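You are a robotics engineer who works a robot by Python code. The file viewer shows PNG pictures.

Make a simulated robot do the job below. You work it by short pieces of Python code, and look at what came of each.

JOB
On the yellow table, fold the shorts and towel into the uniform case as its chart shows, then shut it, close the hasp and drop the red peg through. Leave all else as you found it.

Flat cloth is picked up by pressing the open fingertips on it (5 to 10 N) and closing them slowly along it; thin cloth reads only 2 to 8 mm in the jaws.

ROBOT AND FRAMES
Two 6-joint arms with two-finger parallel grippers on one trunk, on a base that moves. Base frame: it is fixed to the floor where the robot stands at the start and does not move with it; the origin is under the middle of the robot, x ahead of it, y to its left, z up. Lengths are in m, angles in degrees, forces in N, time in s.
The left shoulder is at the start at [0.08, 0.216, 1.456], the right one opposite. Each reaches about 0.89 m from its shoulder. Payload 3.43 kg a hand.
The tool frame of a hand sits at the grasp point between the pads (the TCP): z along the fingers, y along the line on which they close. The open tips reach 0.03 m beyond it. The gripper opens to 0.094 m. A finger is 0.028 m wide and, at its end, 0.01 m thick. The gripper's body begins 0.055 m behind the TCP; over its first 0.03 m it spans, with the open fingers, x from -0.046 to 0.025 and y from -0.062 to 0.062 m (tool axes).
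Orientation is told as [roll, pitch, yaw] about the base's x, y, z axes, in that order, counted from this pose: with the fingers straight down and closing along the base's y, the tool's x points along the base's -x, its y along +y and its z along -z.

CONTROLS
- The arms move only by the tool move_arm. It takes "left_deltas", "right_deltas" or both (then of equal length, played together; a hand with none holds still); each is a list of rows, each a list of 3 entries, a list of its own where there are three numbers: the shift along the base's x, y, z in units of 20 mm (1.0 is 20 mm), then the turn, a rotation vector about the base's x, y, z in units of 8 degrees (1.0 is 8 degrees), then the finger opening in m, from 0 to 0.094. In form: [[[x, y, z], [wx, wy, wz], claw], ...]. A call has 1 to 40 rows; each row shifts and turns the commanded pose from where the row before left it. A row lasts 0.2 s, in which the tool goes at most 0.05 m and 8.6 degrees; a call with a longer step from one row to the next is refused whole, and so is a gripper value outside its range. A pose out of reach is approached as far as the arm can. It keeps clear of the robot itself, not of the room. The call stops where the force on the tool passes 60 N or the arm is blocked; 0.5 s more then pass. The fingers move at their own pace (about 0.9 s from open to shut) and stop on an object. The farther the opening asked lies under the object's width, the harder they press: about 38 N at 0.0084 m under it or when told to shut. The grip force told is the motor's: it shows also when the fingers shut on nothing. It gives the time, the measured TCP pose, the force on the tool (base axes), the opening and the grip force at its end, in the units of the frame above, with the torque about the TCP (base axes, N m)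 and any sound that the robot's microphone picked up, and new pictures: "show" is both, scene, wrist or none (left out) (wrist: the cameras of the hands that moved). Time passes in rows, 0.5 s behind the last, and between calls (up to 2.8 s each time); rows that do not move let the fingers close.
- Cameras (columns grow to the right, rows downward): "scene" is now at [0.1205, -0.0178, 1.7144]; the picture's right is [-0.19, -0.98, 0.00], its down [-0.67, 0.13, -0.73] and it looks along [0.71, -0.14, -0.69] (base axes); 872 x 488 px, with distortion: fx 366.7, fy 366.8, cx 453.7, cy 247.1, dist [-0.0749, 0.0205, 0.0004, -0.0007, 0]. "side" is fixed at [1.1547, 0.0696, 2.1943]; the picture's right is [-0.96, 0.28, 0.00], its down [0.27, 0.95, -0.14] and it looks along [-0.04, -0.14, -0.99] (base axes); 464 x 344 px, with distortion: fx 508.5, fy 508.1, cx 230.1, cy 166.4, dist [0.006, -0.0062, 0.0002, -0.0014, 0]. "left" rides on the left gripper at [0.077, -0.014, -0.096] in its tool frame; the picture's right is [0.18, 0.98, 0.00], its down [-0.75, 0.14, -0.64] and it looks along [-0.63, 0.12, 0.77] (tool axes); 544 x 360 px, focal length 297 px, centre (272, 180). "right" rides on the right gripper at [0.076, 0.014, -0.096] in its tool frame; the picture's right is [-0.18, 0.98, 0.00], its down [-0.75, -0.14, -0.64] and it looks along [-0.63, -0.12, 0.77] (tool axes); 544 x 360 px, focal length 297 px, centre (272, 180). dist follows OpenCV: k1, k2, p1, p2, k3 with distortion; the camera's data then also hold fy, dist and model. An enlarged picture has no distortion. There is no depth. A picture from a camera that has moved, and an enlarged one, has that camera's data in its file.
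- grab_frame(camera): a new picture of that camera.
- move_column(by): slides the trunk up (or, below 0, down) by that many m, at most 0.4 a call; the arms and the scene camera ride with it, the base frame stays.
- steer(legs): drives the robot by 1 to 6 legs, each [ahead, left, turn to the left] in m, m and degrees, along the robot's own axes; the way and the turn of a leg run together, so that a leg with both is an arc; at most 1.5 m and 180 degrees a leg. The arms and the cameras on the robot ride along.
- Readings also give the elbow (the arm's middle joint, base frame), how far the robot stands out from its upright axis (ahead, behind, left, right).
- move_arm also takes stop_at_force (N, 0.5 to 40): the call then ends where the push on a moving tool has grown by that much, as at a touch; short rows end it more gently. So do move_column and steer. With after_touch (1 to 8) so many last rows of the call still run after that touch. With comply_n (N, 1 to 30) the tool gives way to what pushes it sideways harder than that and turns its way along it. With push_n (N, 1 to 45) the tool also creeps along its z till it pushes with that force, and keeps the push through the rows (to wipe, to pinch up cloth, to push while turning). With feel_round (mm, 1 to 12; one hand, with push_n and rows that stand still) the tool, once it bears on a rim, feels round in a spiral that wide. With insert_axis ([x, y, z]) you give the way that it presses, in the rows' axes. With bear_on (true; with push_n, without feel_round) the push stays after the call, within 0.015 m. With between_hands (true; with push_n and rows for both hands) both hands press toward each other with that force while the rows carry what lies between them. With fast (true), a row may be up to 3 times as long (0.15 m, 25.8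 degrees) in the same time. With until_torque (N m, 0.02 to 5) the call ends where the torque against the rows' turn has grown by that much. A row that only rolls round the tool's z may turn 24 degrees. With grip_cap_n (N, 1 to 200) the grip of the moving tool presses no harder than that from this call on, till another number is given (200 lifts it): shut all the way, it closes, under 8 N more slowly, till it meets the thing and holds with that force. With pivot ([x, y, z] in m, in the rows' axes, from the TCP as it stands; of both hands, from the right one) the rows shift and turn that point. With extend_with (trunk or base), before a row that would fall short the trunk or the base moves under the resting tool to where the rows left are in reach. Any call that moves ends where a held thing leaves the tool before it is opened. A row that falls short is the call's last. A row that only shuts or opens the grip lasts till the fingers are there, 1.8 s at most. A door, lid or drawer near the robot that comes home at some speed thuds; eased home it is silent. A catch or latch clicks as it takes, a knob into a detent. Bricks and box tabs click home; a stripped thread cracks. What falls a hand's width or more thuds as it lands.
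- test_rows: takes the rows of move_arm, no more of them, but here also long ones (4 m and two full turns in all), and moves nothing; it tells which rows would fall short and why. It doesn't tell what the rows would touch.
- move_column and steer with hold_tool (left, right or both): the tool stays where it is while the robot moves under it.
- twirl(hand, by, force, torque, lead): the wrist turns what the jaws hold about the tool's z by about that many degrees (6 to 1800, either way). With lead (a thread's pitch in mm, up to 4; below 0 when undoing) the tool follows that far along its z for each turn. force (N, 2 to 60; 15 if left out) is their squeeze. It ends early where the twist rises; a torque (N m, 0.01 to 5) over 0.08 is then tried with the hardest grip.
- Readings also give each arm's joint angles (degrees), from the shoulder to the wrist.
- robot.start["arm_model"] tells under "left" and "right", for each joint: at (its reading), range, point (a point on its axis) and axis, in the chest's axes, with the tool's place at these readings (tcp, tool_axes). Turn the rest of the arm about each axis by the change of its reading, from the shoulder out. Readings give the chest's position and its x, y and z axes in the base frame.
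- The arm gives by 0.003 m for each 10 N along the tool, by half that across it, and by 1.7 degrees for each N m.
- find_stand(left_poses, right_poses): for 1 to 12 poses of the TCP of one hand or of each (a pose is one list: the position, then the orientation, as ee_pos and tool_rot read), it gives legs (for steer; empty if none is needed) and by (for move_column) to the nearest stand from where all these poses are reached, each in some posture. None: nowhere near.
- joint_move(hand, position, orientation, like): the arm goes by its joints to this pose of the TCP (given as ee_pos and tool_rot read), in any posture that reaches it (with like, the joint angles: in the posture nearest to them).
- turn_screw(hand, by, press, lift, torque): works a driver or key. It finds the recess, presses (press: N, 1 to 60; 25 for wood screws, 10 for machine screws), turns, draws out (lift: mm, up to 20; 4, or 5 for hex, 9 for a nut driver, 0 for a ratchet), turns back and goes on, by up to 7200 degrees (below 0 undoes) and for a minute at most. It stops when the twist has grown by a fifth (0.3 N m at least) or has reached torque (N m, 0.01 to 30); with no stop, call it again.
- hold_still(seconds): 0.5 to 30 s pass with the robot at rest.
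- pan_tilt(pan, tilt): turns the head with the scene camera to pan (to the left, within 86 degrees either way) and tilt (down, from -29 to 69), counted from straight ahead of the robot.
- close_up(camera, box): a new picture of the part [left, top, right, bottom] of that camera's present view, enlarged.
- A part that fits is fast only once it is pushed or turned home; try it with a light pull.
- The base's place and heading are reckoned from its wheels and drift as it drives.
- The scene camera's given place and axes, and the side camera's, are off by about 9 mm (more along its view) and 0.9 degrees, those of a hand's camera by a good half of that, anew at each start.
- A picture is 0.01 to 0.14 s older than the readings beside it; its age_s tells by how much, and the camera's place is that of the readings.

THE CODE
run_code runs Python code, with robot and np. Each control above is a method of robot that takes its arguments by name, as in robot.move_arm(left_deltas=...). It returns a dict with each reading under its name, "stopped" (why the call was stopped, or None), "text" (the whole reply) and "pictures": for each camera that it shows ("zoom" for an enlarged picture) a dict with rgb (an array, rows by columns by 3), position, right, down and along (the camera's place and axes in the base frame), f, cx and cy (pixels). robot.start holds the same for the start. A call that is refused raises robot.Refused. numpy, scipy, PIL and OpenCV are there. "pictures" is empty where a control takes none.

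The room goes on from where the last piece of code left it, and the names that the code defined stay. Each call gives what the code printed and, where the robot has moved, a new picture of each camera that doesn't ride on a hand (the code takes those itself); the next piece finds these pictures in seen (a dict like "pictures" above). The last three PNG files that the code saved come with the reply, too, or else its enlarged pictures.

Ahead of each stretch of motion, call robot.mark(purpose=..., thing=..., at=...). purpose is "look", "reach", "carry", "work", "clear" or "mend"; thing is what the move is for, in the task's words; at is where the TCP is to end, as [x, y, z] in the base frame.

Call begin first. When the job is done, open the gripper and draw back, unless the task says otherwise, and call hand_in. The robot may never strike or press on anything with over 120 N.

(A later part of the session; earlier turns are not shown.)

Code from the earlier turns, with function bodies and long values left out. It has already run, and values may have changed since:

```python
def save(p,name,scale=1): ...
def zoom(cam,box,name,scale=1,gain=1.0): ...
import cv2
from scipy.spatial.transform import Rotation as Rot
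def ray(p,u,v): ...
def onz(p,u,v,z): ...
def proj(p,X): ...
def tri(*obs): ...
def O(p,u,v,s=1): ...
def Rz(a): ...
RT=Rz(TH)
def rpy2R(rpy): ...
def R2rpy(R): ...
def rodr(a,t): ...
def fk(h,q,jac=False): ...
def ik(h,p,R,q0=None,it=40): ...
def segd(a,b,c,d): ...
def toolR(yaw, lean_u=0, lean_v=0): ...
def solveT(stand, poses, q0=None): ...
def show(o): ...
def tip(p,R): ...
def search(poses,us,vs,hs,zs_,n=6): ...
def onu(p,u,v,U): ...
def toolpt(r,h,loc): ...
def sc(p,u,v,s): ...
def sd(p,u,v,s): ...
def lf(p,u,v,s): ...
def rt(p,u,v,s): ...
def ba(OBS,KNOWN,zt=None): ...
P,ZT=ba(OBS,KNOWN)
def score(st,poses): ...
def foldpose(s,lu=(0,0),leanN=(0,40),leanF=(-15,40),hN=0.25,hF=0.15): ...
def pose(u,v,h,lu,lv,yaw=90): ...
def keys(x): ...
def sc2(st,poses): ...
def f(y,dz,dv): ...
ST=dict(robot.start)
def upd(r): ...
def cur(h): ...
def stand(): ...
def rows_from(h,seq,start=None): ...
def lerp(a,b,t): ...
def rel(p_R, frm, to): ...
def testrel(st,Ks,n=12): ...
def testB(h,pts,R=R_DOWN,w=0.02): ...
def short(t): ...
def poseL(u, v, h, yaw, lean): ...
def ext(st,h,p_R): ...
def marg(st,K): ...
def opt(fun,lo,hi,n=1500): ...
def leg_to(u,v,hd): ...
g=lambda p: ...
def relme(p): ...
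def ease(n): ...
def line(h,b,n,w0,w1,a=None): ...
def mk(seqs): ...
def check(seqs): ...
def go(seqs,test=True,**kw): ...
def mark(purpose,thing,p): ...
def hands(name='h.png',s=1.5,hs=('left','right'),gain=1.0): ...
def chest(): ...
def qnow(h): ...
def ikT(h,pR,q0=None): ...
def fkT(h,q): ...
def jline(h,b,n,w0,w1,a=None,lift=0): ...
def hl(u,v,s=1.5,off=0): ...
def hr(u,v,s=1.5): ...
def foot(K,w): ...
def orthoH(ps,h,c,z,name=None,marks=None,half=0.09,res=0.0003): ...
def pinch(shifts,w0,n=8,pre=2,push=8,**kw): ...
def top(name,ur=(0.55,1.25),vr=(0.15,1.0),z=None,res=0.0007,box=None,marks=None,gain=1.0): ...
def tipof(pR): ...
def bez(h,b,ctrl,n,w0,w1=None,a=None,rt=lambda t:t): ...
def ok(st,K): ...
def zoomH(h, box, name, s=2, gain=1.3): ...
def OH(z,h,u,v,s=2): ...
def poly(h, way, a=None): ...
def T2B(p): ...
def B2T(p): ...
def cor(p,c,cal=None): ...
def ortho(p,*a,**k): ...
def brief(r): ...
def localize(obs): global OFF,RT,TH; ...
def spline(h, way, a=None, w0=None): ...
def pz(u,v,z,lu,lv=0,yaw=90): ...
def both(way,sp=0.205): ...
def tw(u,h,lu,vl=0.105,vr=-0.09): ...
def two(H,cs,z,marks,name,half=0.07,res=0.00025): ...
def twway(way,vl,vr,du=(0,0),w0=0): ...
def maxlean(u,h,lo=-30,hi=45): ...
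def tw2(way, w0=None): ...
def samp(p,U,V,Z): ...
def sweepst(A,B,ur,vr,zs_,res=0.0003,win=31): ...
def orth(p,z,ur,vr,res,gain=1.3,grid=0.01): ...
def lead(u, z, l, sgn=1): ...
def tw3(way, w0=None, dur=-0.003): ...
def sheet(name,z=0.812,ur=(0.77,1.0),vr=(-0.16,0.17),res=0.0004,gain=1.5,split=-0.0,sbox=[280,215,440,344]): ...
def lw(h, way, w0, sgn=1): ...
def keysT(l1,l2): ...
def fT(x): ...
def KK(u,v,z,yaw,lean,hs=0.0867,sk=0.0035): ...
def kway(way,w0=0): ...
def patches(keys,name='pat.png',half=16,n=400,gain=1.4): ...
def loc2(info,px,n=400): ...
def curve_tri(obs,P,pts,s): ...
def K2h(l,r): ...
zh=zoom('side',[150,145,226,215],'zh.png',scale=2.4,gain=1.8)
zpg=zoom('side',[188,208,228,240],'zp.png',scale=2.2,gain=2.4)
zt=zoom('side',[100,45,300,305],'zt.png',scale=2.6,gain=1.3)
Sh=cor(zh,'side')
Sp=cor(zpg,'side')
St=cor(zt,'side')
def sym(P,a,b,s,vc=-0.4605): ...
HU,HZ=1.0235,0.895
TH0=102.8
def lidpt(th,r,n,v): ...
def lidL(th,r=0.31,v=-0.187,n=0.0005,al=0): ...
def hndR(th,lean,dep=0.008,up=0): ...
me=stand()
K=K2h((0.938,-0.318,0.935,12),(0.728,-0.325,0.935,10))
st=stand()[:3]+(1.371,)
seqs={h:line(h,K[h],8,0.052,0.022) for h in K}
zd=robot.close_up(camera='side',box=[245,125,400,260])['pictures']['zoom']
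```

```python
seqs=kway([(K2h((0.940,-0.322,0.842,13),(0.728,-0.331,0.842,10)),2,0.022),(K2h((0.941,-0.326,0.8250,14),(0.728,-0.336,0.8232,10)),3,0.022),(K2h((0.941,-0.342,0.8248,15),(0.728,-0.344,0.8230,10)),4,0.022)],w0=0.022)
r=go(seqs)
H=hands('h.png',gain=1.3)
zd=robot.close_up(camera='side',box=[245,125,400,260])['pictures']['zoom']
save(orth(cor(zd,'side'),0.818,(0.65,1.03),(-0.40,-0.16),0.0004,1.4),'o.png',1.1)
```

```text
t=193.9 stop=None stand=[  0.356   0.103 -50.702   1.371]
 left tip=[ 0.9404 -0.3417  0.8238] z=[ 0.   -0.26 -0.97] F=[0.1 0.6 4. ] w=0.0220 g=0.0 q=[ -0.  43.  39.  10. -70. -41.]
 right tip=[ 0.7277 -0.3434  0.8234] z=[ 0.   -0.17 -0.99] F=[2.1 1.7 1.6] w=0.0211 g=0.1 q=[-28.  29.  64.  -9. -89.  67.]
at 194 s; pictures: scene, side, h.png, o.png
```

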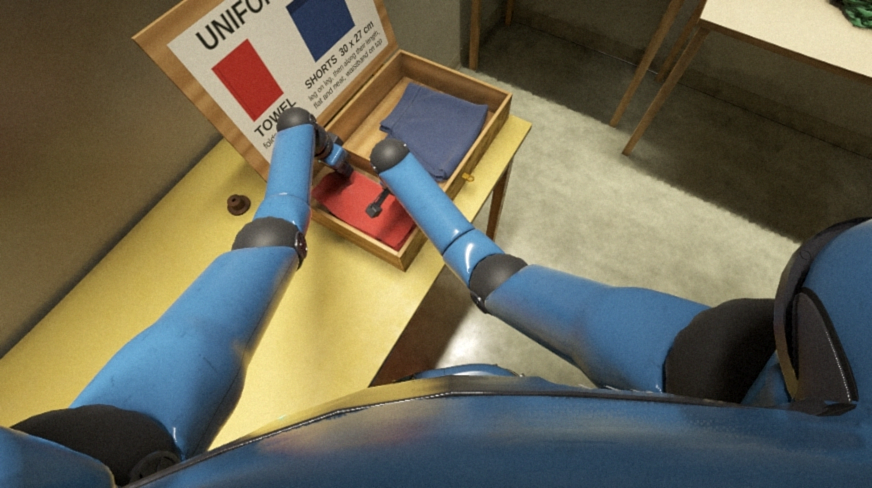

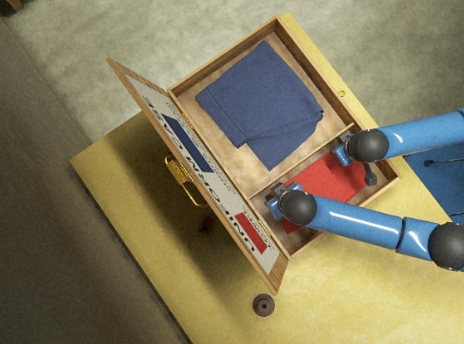

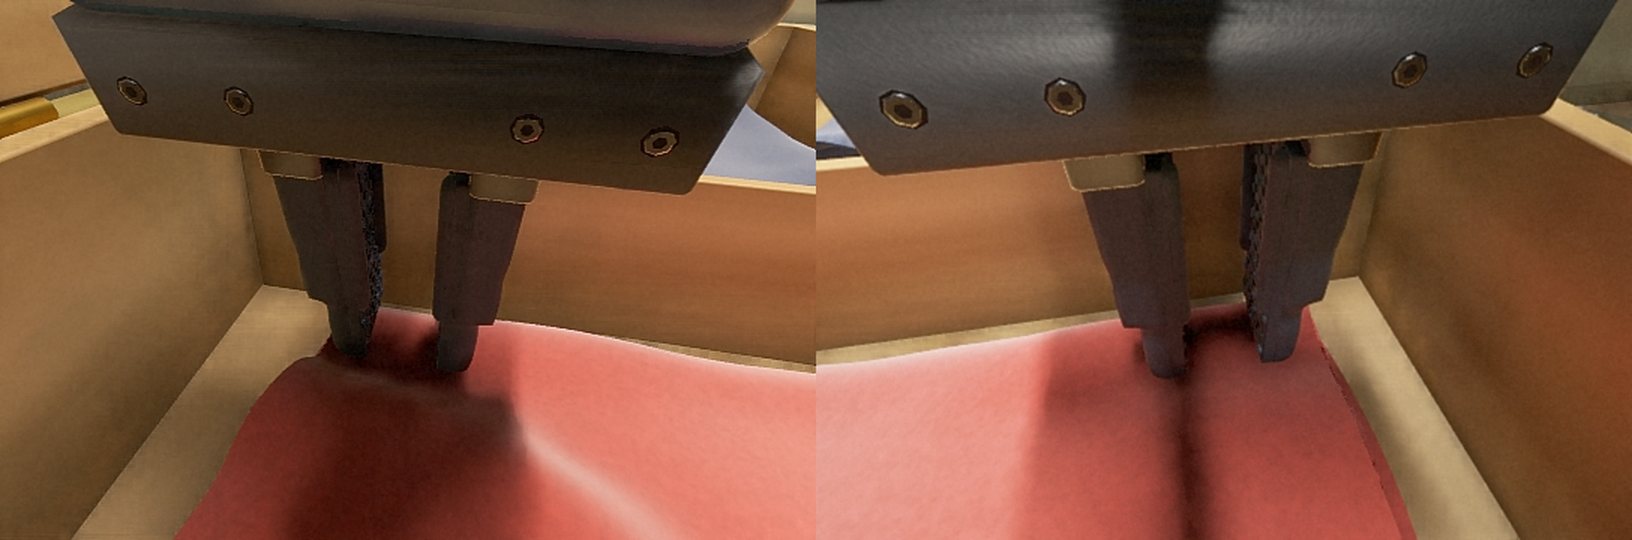

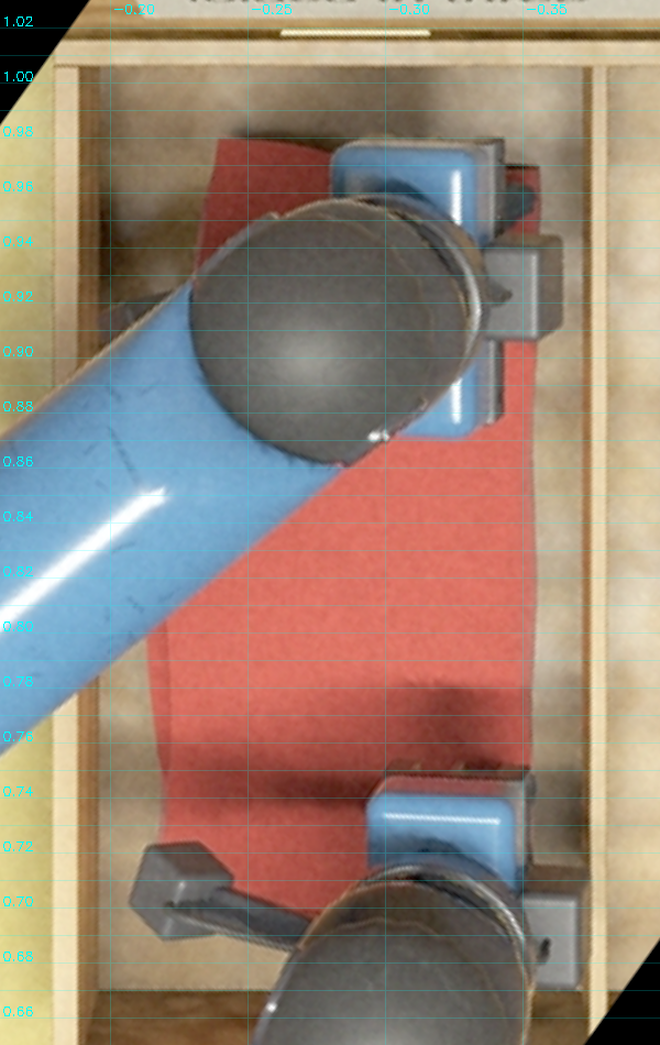

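```python
mark('clear','towel',[0.93,-0.25,0.96])
seqs={'left':spline('left',[(poseL(0.940,-0.339,0.85-ZT,-90,15),3,0.022),(poseL(0.93,-0.30,0.905-ZT,-90,18),4,0.03),(poseL(0.92,-0.24,0.94-ZT,-90,24),5,0.04)],w0=0.022),
      'right':spline('right',[(poseL(0.728,-0.343,0.85-ZT,-90,10),3,0.022),(pz(0.715,-0.345,0.915,-3,6,-90),4,0.03),(pz(0.645,-0.35,0.955,-12,2,-90),5,0.036)],w0=0.022)}
r=go(seqs)
H=hands('h.png',gain=1.2)
zd=robot.close_up(camera='side',box=[245,125,400,260])['pictures']['zoom']
save(orth(cor(zd,'side'),0.818,(0.65,1.03),(-0.40,-0.16),0.0004,1.4),'o.png',1.1)
zd2=zoom('side',[256,186,316,231],'zd.png',scale=2.2,gain=1.7)
```

```text
t=197.4 stop=None stand=[  0.356   0.103 -50.702   1.371]
 left tip=[ 0.9196 -0.24    0.9402] z=[-0.   -0.4  -0.91] F=[0.5 0.  0.6] w=0.0400 g=0.1 q=[  8.  22.  94.  18. -99. -42.]
 right tip=[ 0.6449 -0.3506  0.9541] z=[ 0.21 -0.04 -0.98] F=[1.3 2.4 0.1] w=0.0350 g=0.0 q=[ -17.   18.  106.    5. -113.   58.]
at 197 s; pictures: scene, side, h.png, o.png, zd.png
```

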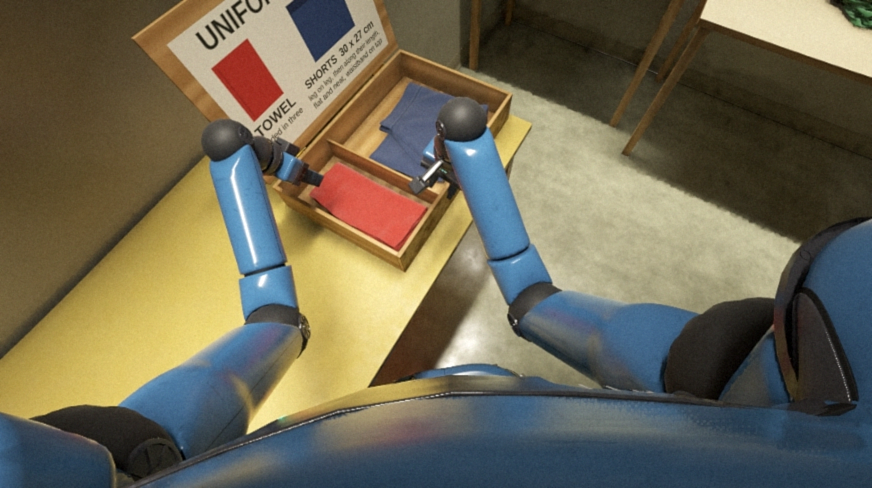

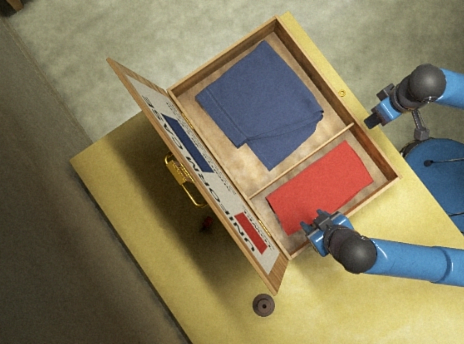

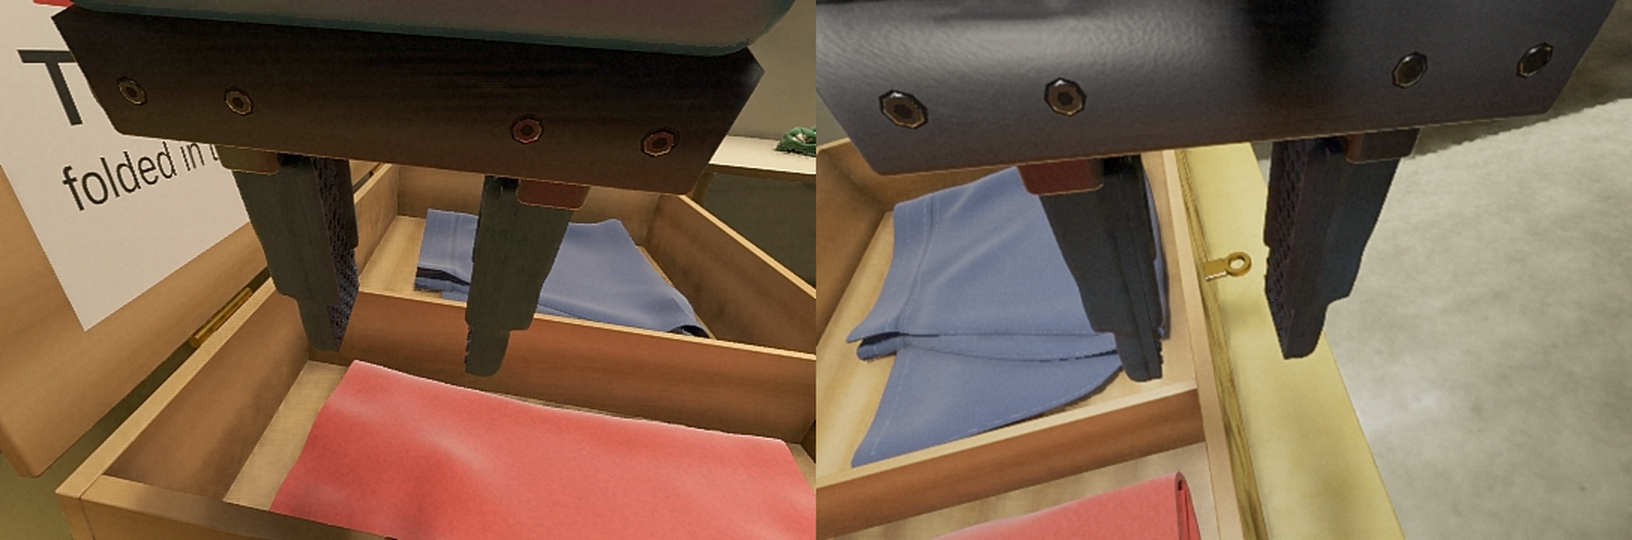

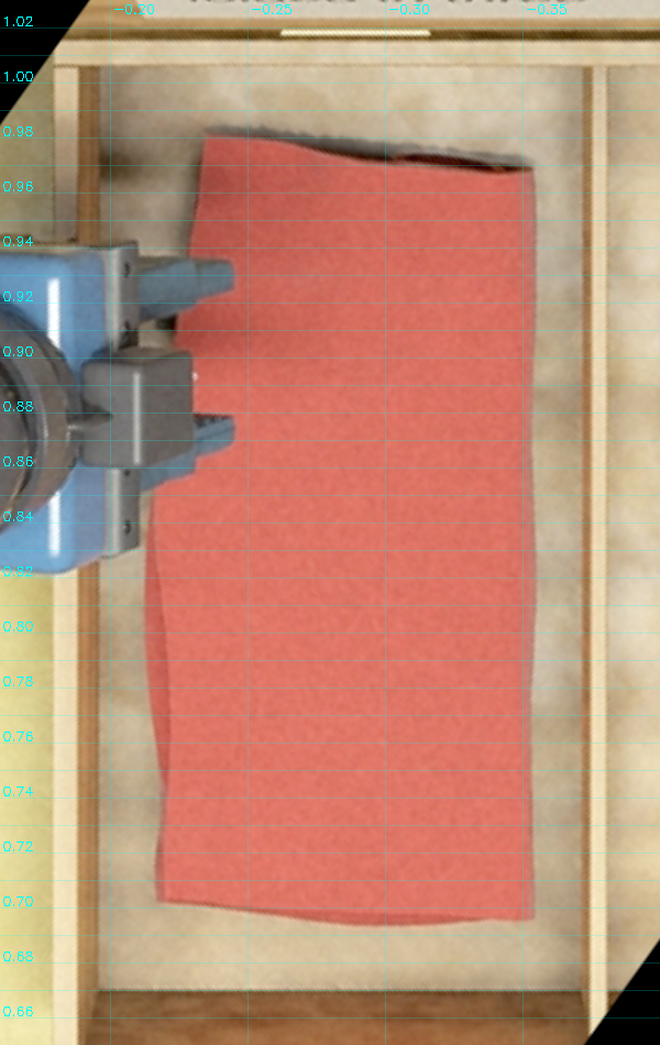

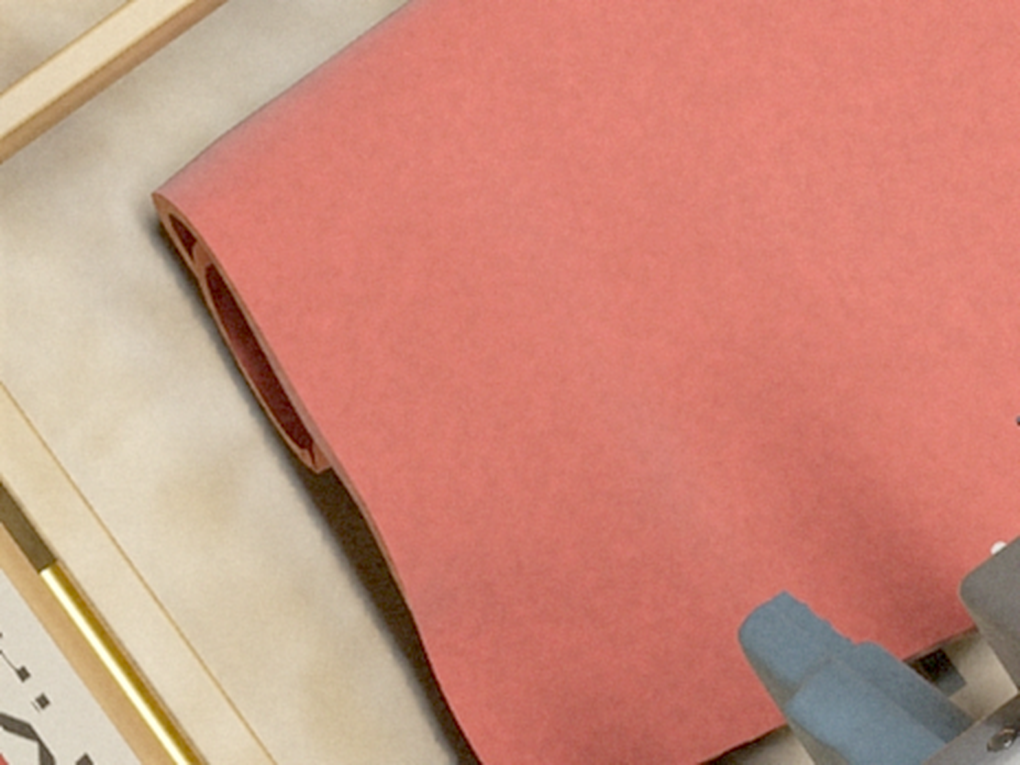

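```python
zd=robot.close_up(camera='side',box=[170,10,400,270])['pictures']['zoom']
Sd=cor(zd,'side');res=0.0006;ur=(0.60,1.05);vr=(-0.76,-0.16)
save(orth(Sd,0.818,ur,vr,res,1.3,grid=0.05),'o.png',1.3)
us=np.arange(ur[1],ur[0],-res);vs_=np.arange(vr[1],vr[0],-res);U,V=np.meshgrid(us,vs_,indexing='ij');im=samp(Sd,U,V,U*0+0.818)
ins=(U<1.005)&(U>0.668)
for nm,m in [('shorts',(im[...,2]>im[...,0]+15)&ins&(V<-0.38)&(V>-0.725)),('towel',(im[...,0]>im[...,1]*1.9)&(im[...,0]>120)&ins&(V>-0.37)&(V<-0.2))]:
    m=cv2.morphologyEx(m.astype(np.uint8),cv2.MORPH_OPEN,np.ones((3,3),np.uint8));c=max(cv2.findContours(m,cv2.RETR_EXTERNAL,cv2.CHAIN_APPROX_NONE)[0],key=cv2.contourArea)
    rc=cv2.minAreaRect(c);x,y,w_,h_=cv2.boundingRect(c);print(nm,np.round(np.array(rc[1])*res,3),round(rc[2],1),'axis box',round(w_*res,3),round(h_*res,3),'fill',round(cv2.contourArea(c)/(rc[1][0]*rc[1][1]),2))
zs=zoom('scene',[290,60,520,270],'zs.png',scale=1.6,gain=1.2)
zr=zoomH('right',[230,140,330,215],'zr.png',s=2,gain=1.2)
```

```text
shorts [0.26  0.291] 85.1 axis box 0.307 0.267 fill 0.92
towel [0.285 0.139] 90.0 axis box 0.14 0.286 fill 0.88
at 197 s; pictures: o.png, zs.png, zr.png
```

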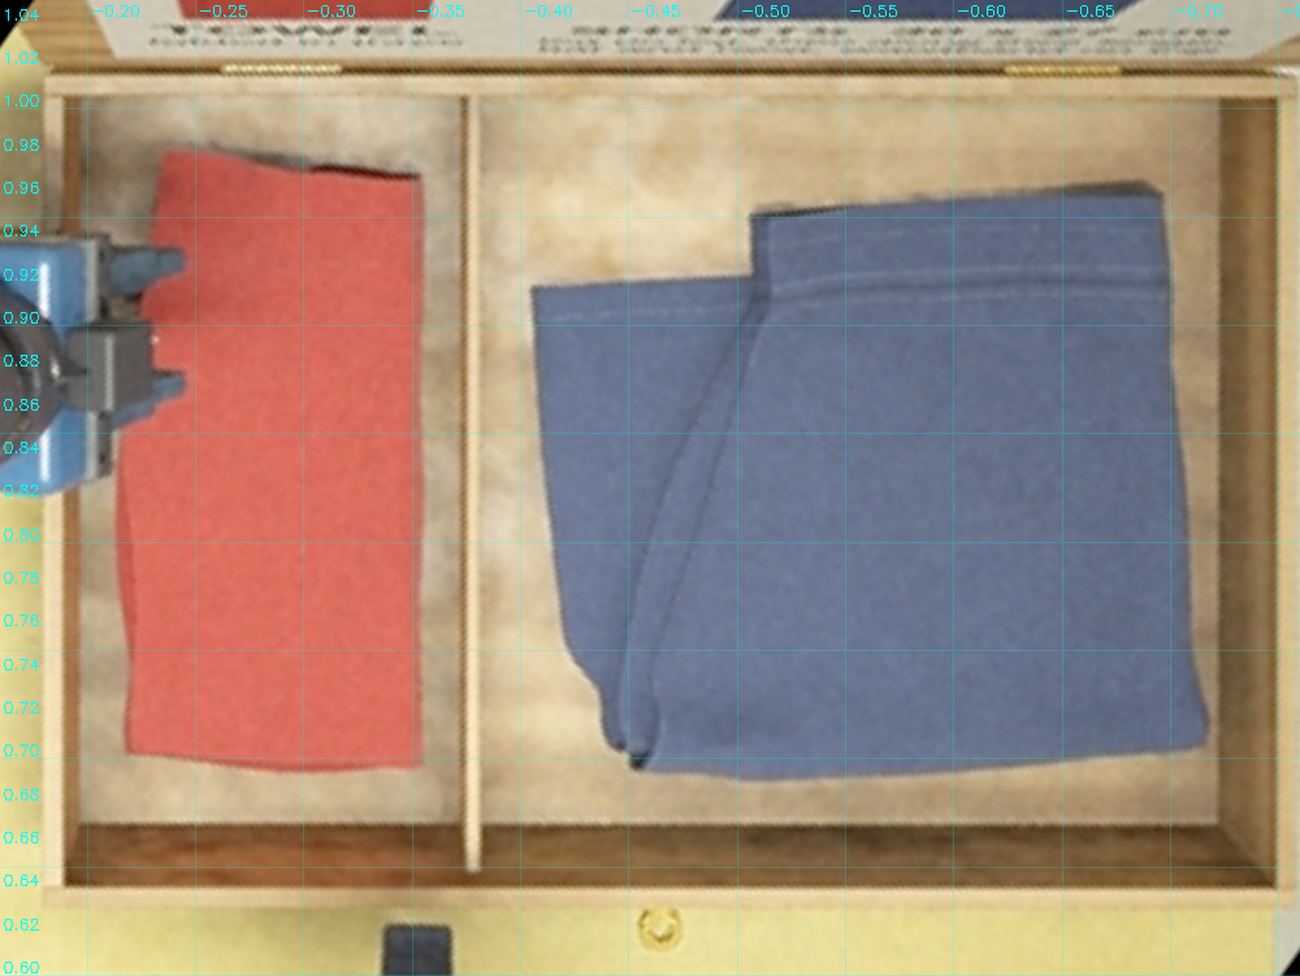

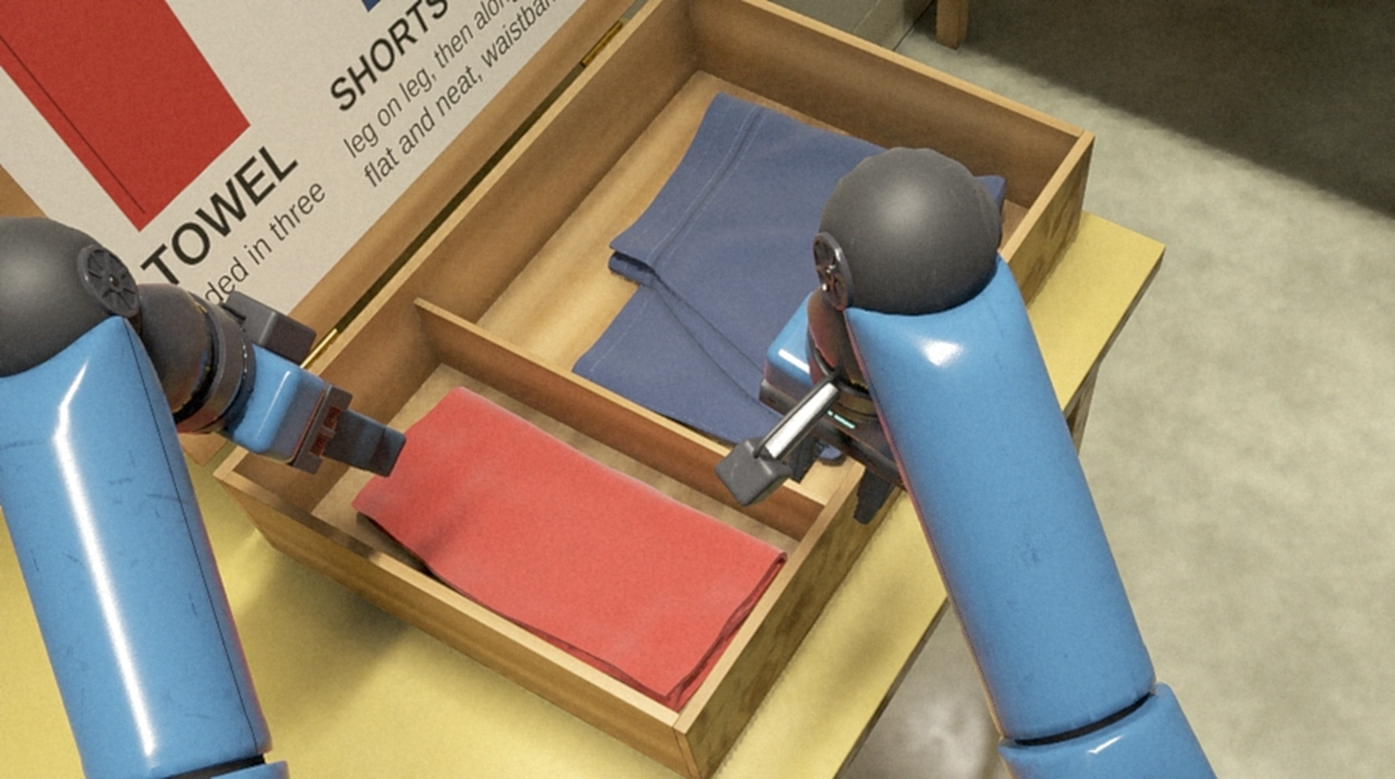

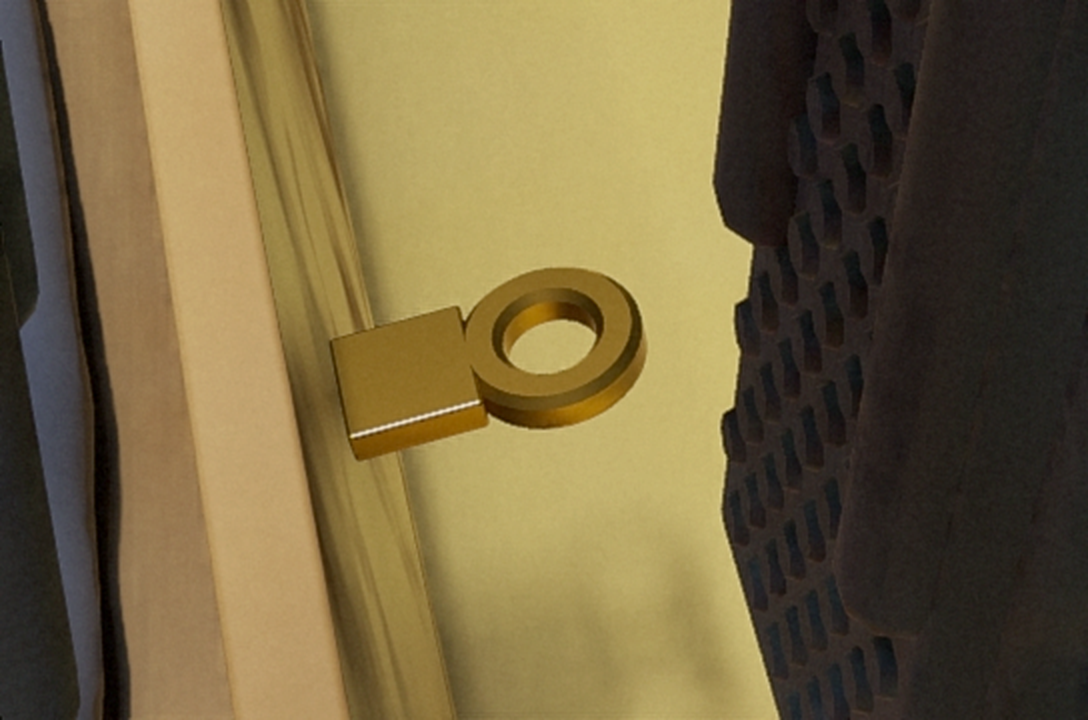

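```python
zs=zoom('scene',[300,160,430,255],'zs.png',scale=1.6,gain=1.4)
me=stand()
for al_end in (0,-10,-20):
  q0={'left':qnow('left')};print('al_end',al_end)
  for th in (TH0,85,65,45,25,15,9):
    al=10+(al_end-10)*(TH0-th)/(TH0-9);P_=lidL(th,al=al);o=solveT(me,{'left':P_},q0);q0['left']=o['left']['q']
    if th<50: print(' th',th,round(ext(me,'left',P_),3),end='');show(o)
q0={'right':qnow('right')}
for nm,P_ in [('wait',pz(0.55,-0.40,1.02,-35,0,-90)),('pre',hndR(9,-20,up=0.04)),('h9',hndR(9,-15)),('h0',hndR(0,-15)),('hasp0',pz(0.59,-0.46,0.91,-35,0,-90)),('hasp1',pz(0.638,-0.46,0.822,-65,0,-90))]:
    o=solveT(me,{'right':P_},q0);q0['right']=o['right']['q'];print(' ',nm,round(ext(me,'right',P_),3),end='');show(o)
```

```text
al_end 0
 th 45 0.368   left e0.0000 [ 15. -10. 128.  67. -58. -99.] mg 19 el [0.55 0.19 1.01] wr [0.79 0.02 1.12]
 th 25 0.411   left e0.0001 [   6.  -20.  119.   80.  -45. -142.] mg 28 el [0.51 0.24 1.02] wr [0.74 0.02 1.03]
 th 15 0.451   left e0.0001 [   4.  -22.  110.   91.  -42. -167.] mg 5 el [0.51 0.25 1.02] wr [0.72 0.02 0.98]
 th 9 0.478   left e0.0486 [   3.  -21.  104.   98.  -43. -172.] mg 0 el [0.51 0.25 1.02] wr [0.72 0.02 0.94]
al_end -10
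 th 45 0.388   left e0.0000 [  17.   -9.  124.   77.  -60. -107.] mg 23 el [0.56 0.19 1.01] wr [0.81 0.02 1.11]
 th 25 0.433   left e0.0000 [  11.  -17.  114.   88.  -56. -148.] mg 24 el [0.52 0.22 1.01] wr [0.76 0.02 1.02]
 th 15 0.471   left e0.0000 [   9.  -17.  106.   94.  -57. -169.] mg 3 el [0.52 0.23 1.01] wr [0.75 0.02 0.97]
 th 9 0.496   left e0.0427 [   8.  -17.  100.   96.  -58. -172.] mg 0 el [0.52 0.22 1.01] wr [0.75 0.01 0.94]
al_end -20
 th 45 0.409   left e0.0000 [  18.   -7.  119.   85.  -63. -113.] mg 28 el [0.57 0.18 1.01] wr [0.83 0.02 1.09]
 th 25 0.458   left e0.0000 [  13.  -13.  109.   94.  -66. -152.] mg 20 el [0.54 0.21 1.01] wr [0.79 0.01 1.  ]
 th 15 0.493   left e0.0000 [  12.  -13.  100.   96.  -69. -170.] mg 2 el [0.54 0.21 1.01] wr [0.79 0.01 0.96]
 th 9 0.517   left e0.0415 [  12.  -12.   95.   96.  -71. -172.] mg 0 el [0.54 0.2  1.01] wr [0.79 0.01 0.93]
  wait 0.386   right e0.0001 [   9.   10.  124.   32. -111.   48.] mg 4 el [ 0.29 -0.18  1.02] wr [ 0.42 -0.4   1.21]
  pre 0.544   right e0.0001 [  -7.   34.   87.   14. -107.   52.] mg 8 el [ 0.41 -0.26  1.09] wr [ 0.62 -0.46  1.23]
  h9 0.575   right e0.0000 [  -9.   36.   78.   10. -103.   52.] mg 12 el [ 0.42 -0.26  1.1 ] wr [ 0.65 -0.46  1.2 ]
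  h0 0.586   right e0.0000 [ -8.  33.  75.  10. -96.  50.] mg 19 el [ 0.41 -0.25  1.09] wr [ 0.64 -0.46  1.15]
  hasp0 0.501   right e0.0001 [  9.  12.  98.  30. -91.  36.] mg 24 el [ 0.3  -0.19  1.02] wr [ 0.46 -0.46  1.1 ]
  hasp1 0.608   right e0.0000 [ 12.  11.  67.  68. -61.   0.] mg 54 el [ 0.29 -0.19  1.02] wr [ 0.43 -0.46  0.92]
at 197 s; pictures: zs.png
```

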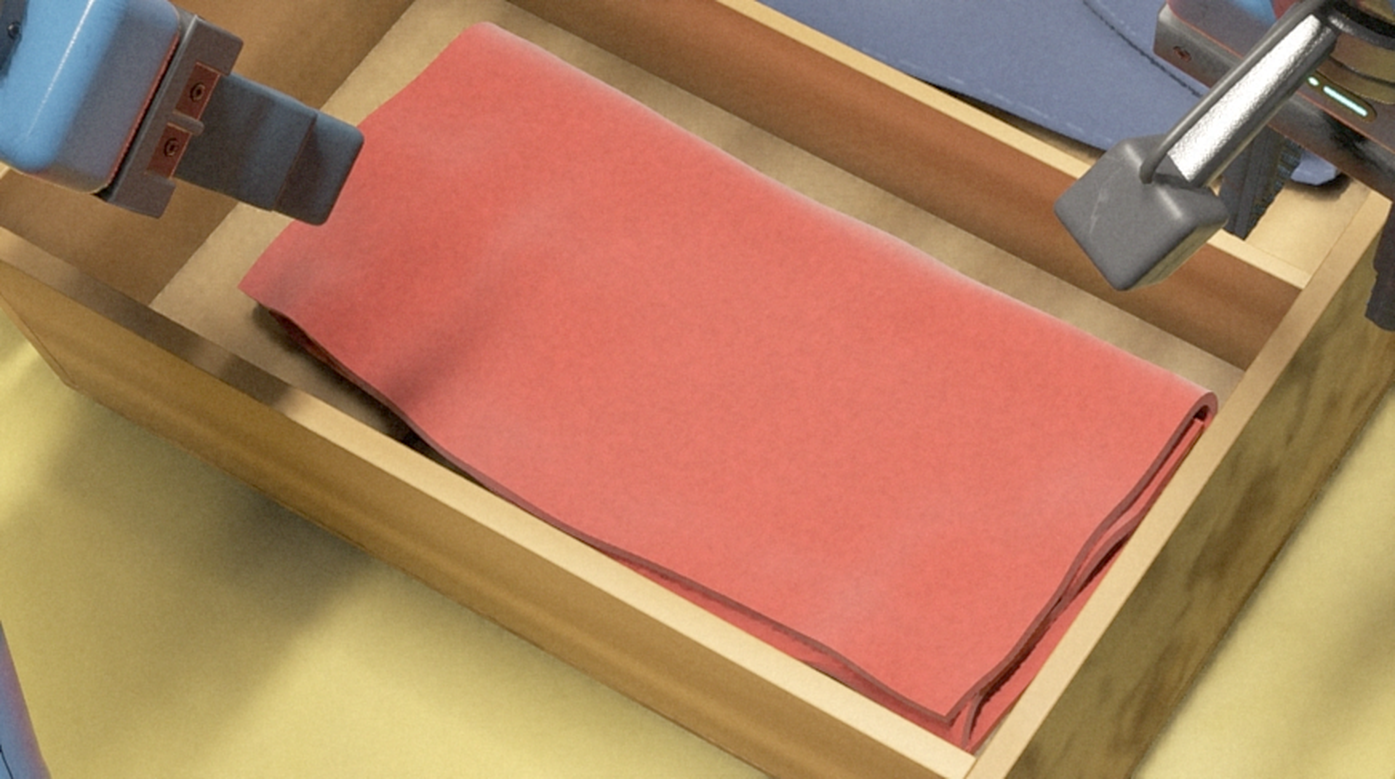

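```python
def lidL(th,r=0.31,v=-0.187,n=0.0005,al=0,tht=None):
    tht=th if tht is None else tht
    a=np.radians(tht);er=np.array([-np.cos(a),0,np.sin(a)]);nn=np.array([np.sin(a),0,np.cos(a)])
    b=np.radians(al);z=np.array([0,-1.,0])*np.cos(b)-er*np.sin(b);y=nn;x=np.cross(y,z)
    return (lidpt(th,r,n,v),np.stack([x,y,z],1))
PRE=lidL(TH0,v=-0.135,al=10);a=cur('left')
def withtip(t,R): return (np.array(t,float)-0.03*R[:,2],R)
Wt=pz(0.565,-0.36,1.02,-42,0,-90)
seqs={'left':spline('left',[(withtip([0.945,-0.175,1.02],lerp(a,PRE,0.35)[1]),5,0.046),(withtip([1.03,-0.14,1.145],lerp(a,PRE,0.8)[1]),6,0.05),(PRE,5,0.05)],w0=0.04),
      'right':line('right',Wt,16,0.035,0.036)}
for s in seqs['left'][::2]: print(np.round(tipof(s[:2]),3),np.round(s[1][:,2],2))
mark('reach','lid of the uniform case',lidL(TH0)[0])
r=go(seqs)
H=hands('h.png',gain=1.2)
zd=zoom('side',[200,220,360,340],'zd.png',scale=2.2,gain=1.3)
```

```text
[ 0.922 -0.224  0.954] [-0.01 -0.46 -0.89]
[ 0.931 -0.196  0.986] [-0.03 -0.58 -0.81]
[ 0.945 -0.175  1.02 ] [-0.04 -0.69 -0.73]
[ 0.968 -0.159  1.063] [-0.05 -0.79 -0.61]
[ 1.    -0.145  1.109] [-0.05 -0.88 -0.48]
[ 1.03  -0.14   1.145] [-0.05 -0.93 -0.36]
[ 1.056 -0.144  1.169] [-0.04 -0.96 -0.27]
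[ 1.08  -0.156  1.187] [-0.04 -0.98 -0.2 ]
t=201.1 stop=None stand=[  0.356   0.103 -50.702   1.371]
 left tip=[ 1.092  -0.1641  1.1922] z=[-0.04 -0.99 -0.16] F=[-0.1  1.7  1.8] w=0.0490 g=0.0 q=[ 40.  36.  84.  77. -87. -46.]
 right tip=[ 0.5651 -0.3605  1.0201] z=[ 0.67  0.01 -0.75] F=[-1.   3.3  0.2] w=0.0350 g=0.0 q=[   6.    3.  130.   36. -104.   50.]
at 201 s; pictures: scene, side, h.png, zd.png
```

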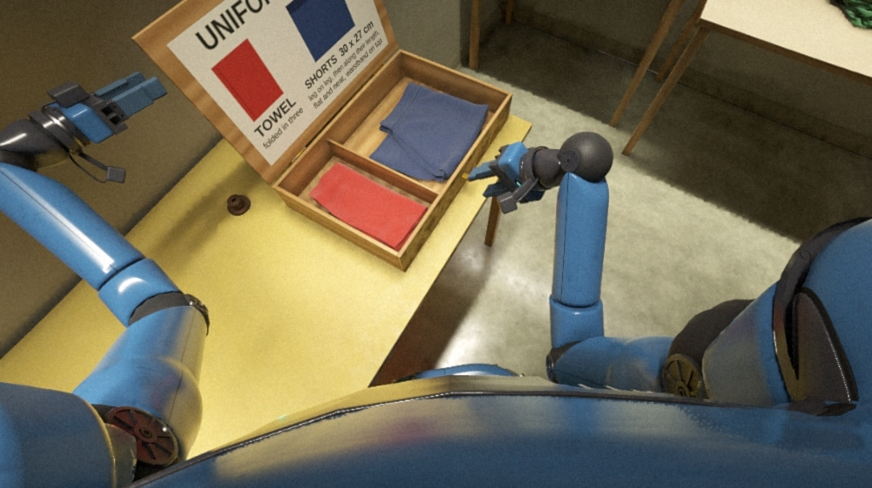

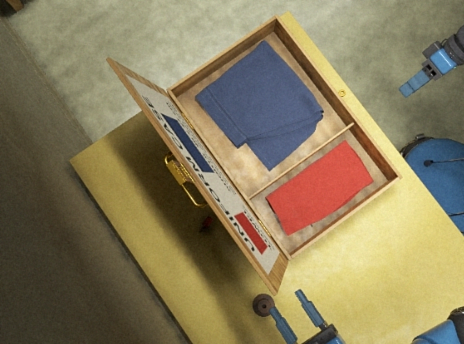

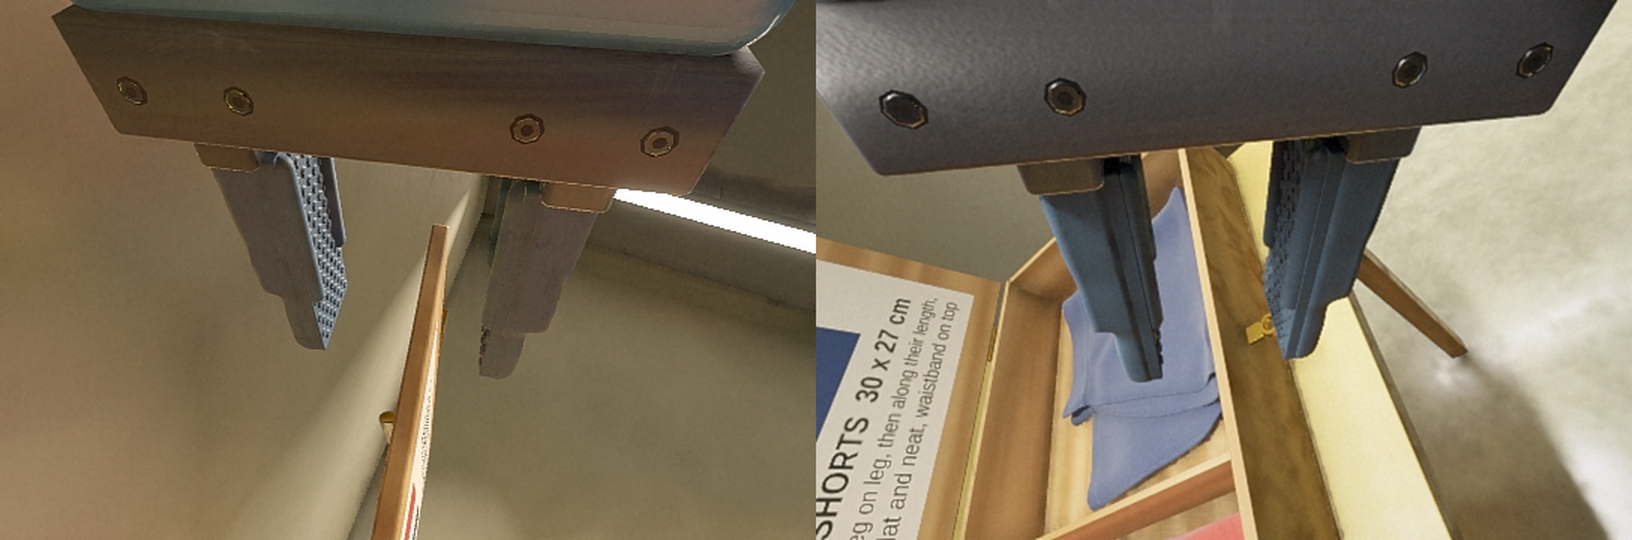

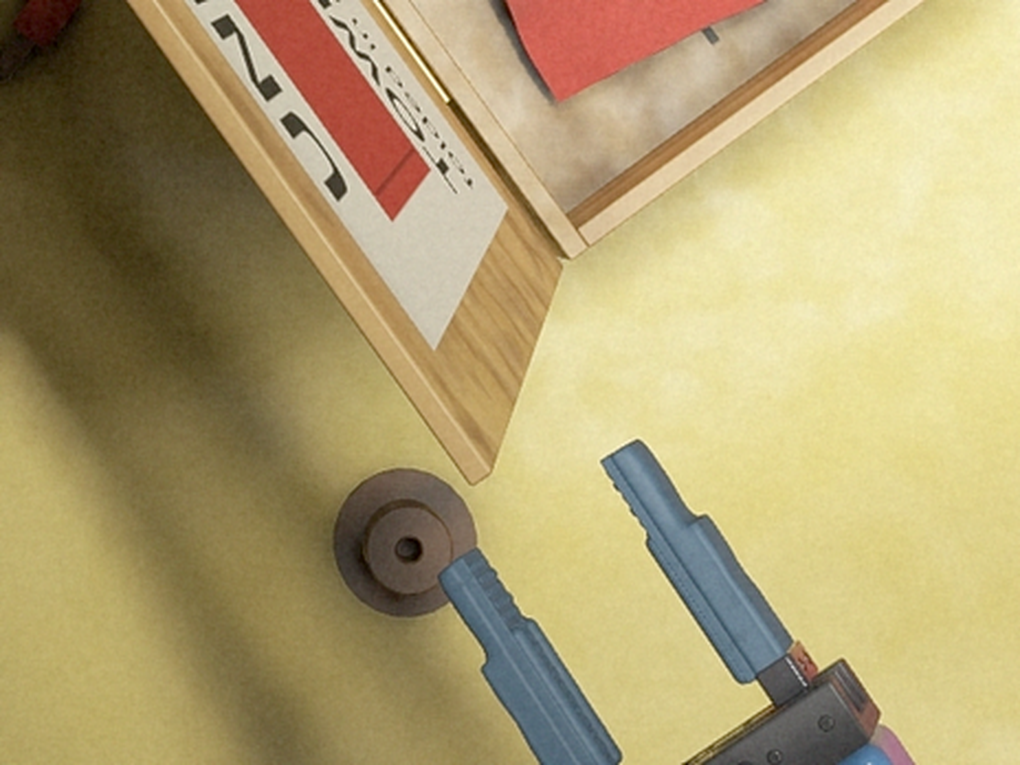

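```python
zl=zoomH('left',[220,140,330,360],'zl.png',s=2,gain=1.2)
def onv(obs,v):
    o,d=ray(*obs);o=B2T(o);d=RT.T@d;return o+d*(v-o[1])/d[1]
def rn(X,th):
    a=np.radians(th);d=X-np.array([HU,X[1],HZ]);return round(float(-d[0]*np.cos(a)+d[2]*np.sin(a)),4),round(float(d[0]*np.sin(a)+d[2]*np.cos(a)),4)
Hl=cor(H['left'],'left')
for px in [(431,226),(449,226),(397,400),(420,400),(374,538),(402,538)]:
    X=onv((Hl,543-((px[0]+0.5)/1.5-0.5),359-((px[1]+0.5)/1.5-0.5)),-0.187);print(px,np.round(X,4),rn(X,TH0))
```

```text
(431, 226) [ 1.1056 -0.187   1.2503] (0.3646, 0.0013)
(449, 226) [ 1.0981 -0.187   1.2531] (0.3658, -0.0066)
(397, 400) [ 1.0895 -0.187   1.174 ] (0.2867, 0.0026)
(420, 400) [ 1.0818 -0.187   1.1771] (0.288, -0.0056)
(374, 538) [ 1.0795 -0.187   1.1323] (0.2438, 0.002)
(402, 538) [ 1.0714 -0.187   1.1356] (0.2452, -0.0066)
at 201 s; pictures: zl.png
```

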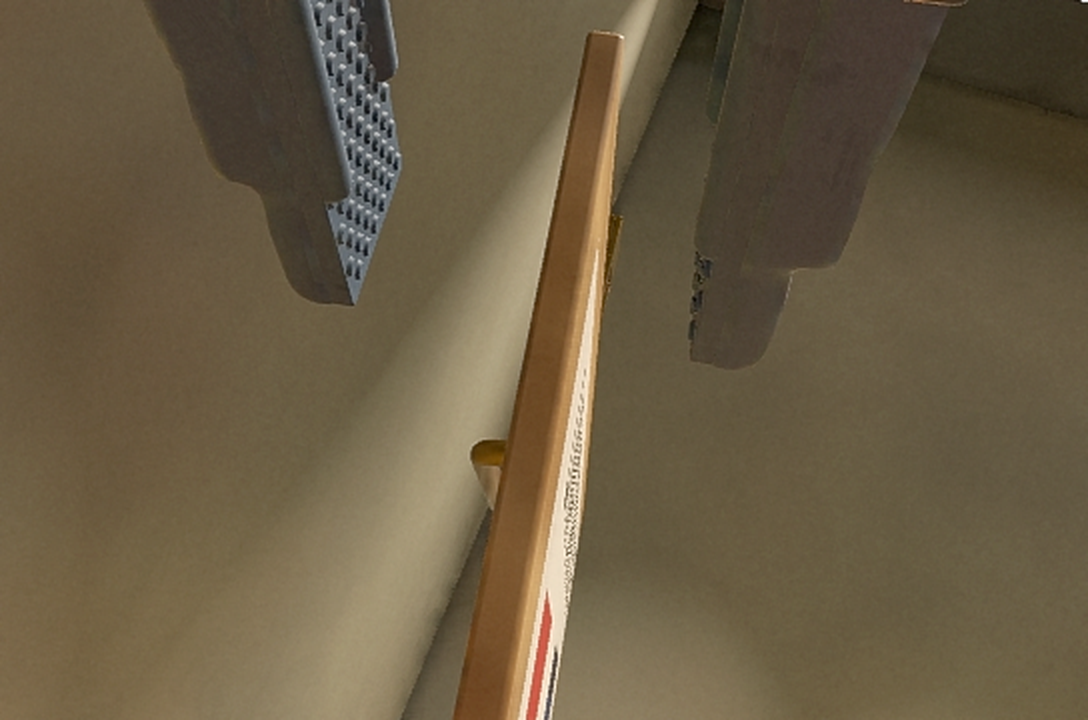

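```python
NL=-0.0015
G0=lidL(TH0,n=NL,al=10)
seq=line('left',G0,6,0.05,0.05);ws=[0.046,0.04,0.034,0.027,0.02,0.014]
seq=[s[:2]+(w,) for s,w in zip(seq,ws)]+[G0+(0.014,)]
def arcL(th1,n):
    out=[]
    for t in ease(n):
        th=TH0+(th1-TH0)*t;lag=9*np.clip((45-th)/(45-th1),0,1)
        out.append(lidL(th,n=NL,al=10-15*t,tht=th+lag)+(0.014 if th>50 else 0.018,))
    return out
arc=arcL(14,27)
print(check({'left':seq+arc}),max(np.degrees(Rot.from_matrix(b[1]@a[1].T).magnitude()) for a,b in zip(arc,arc[1:])),ikT('left',arc[-1][:2],np.array([8,-18,106,94,-50,-160.])))
r=go({'left':seq})
F=np.linalg.norm(ST['left_contact_force'])
if F<8 and not r['stopped']:
    mark('work','lid: swing it down',arc[-1][0])
    r=go({'left':arc})
H=hands('h.png',gain=1.2)
zd=zoom('side',[250,40,420,170],'zd.png',scale=2.2,gain=1.2)
```

```text
True 4.168182338088472 (array([   7.3239,  -19.7182,  106.3773,   95.2146,  -51.1755, -162.9658]), 8.239434983510615e-07)
t=202.6 stop=None stand=[  0.356   0.103 -50.702   1.371]
 left tip=[ 1.0892 -0.217   1.1926] z=[-0.03 -0.98 -0.17] F=[1.7 1.5 1.4] w=0.0140 g=0.0 q=[ 34.  38.  82.  74. -82. -45.]
 right tip=[ 0.5651 -0.3605  1.0201] z=[ 0.67  0.01 -0.75] F=[-1.   3.3  0.3] w=0.0350 g=0.0 q=[   6.    3.  129.   36. -104.   50.] 
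t=208.4 stop=None stand=[  0.356   0.103 -50.702   1.371]
 left tip=[ 0.7201 -0.2161  0.9686] z=[-0.08 -1.    0.04] F=[ 0.6  1.  -1. ] w=0.0187 g=2.5 q=[   7.  -20.  106.   96.  -51. -163.]
 right tip=[ 0.5653 -0.3604  1.0202] z=[ 0.67  0.01 -0.75] F=[-0.9  3.4  0. ] w=0.0350 g=0.1 q=[   6.    3.  129.   36. -104.   50.]
at 208 s; pictures: scene, side, h.png, zd.png
```

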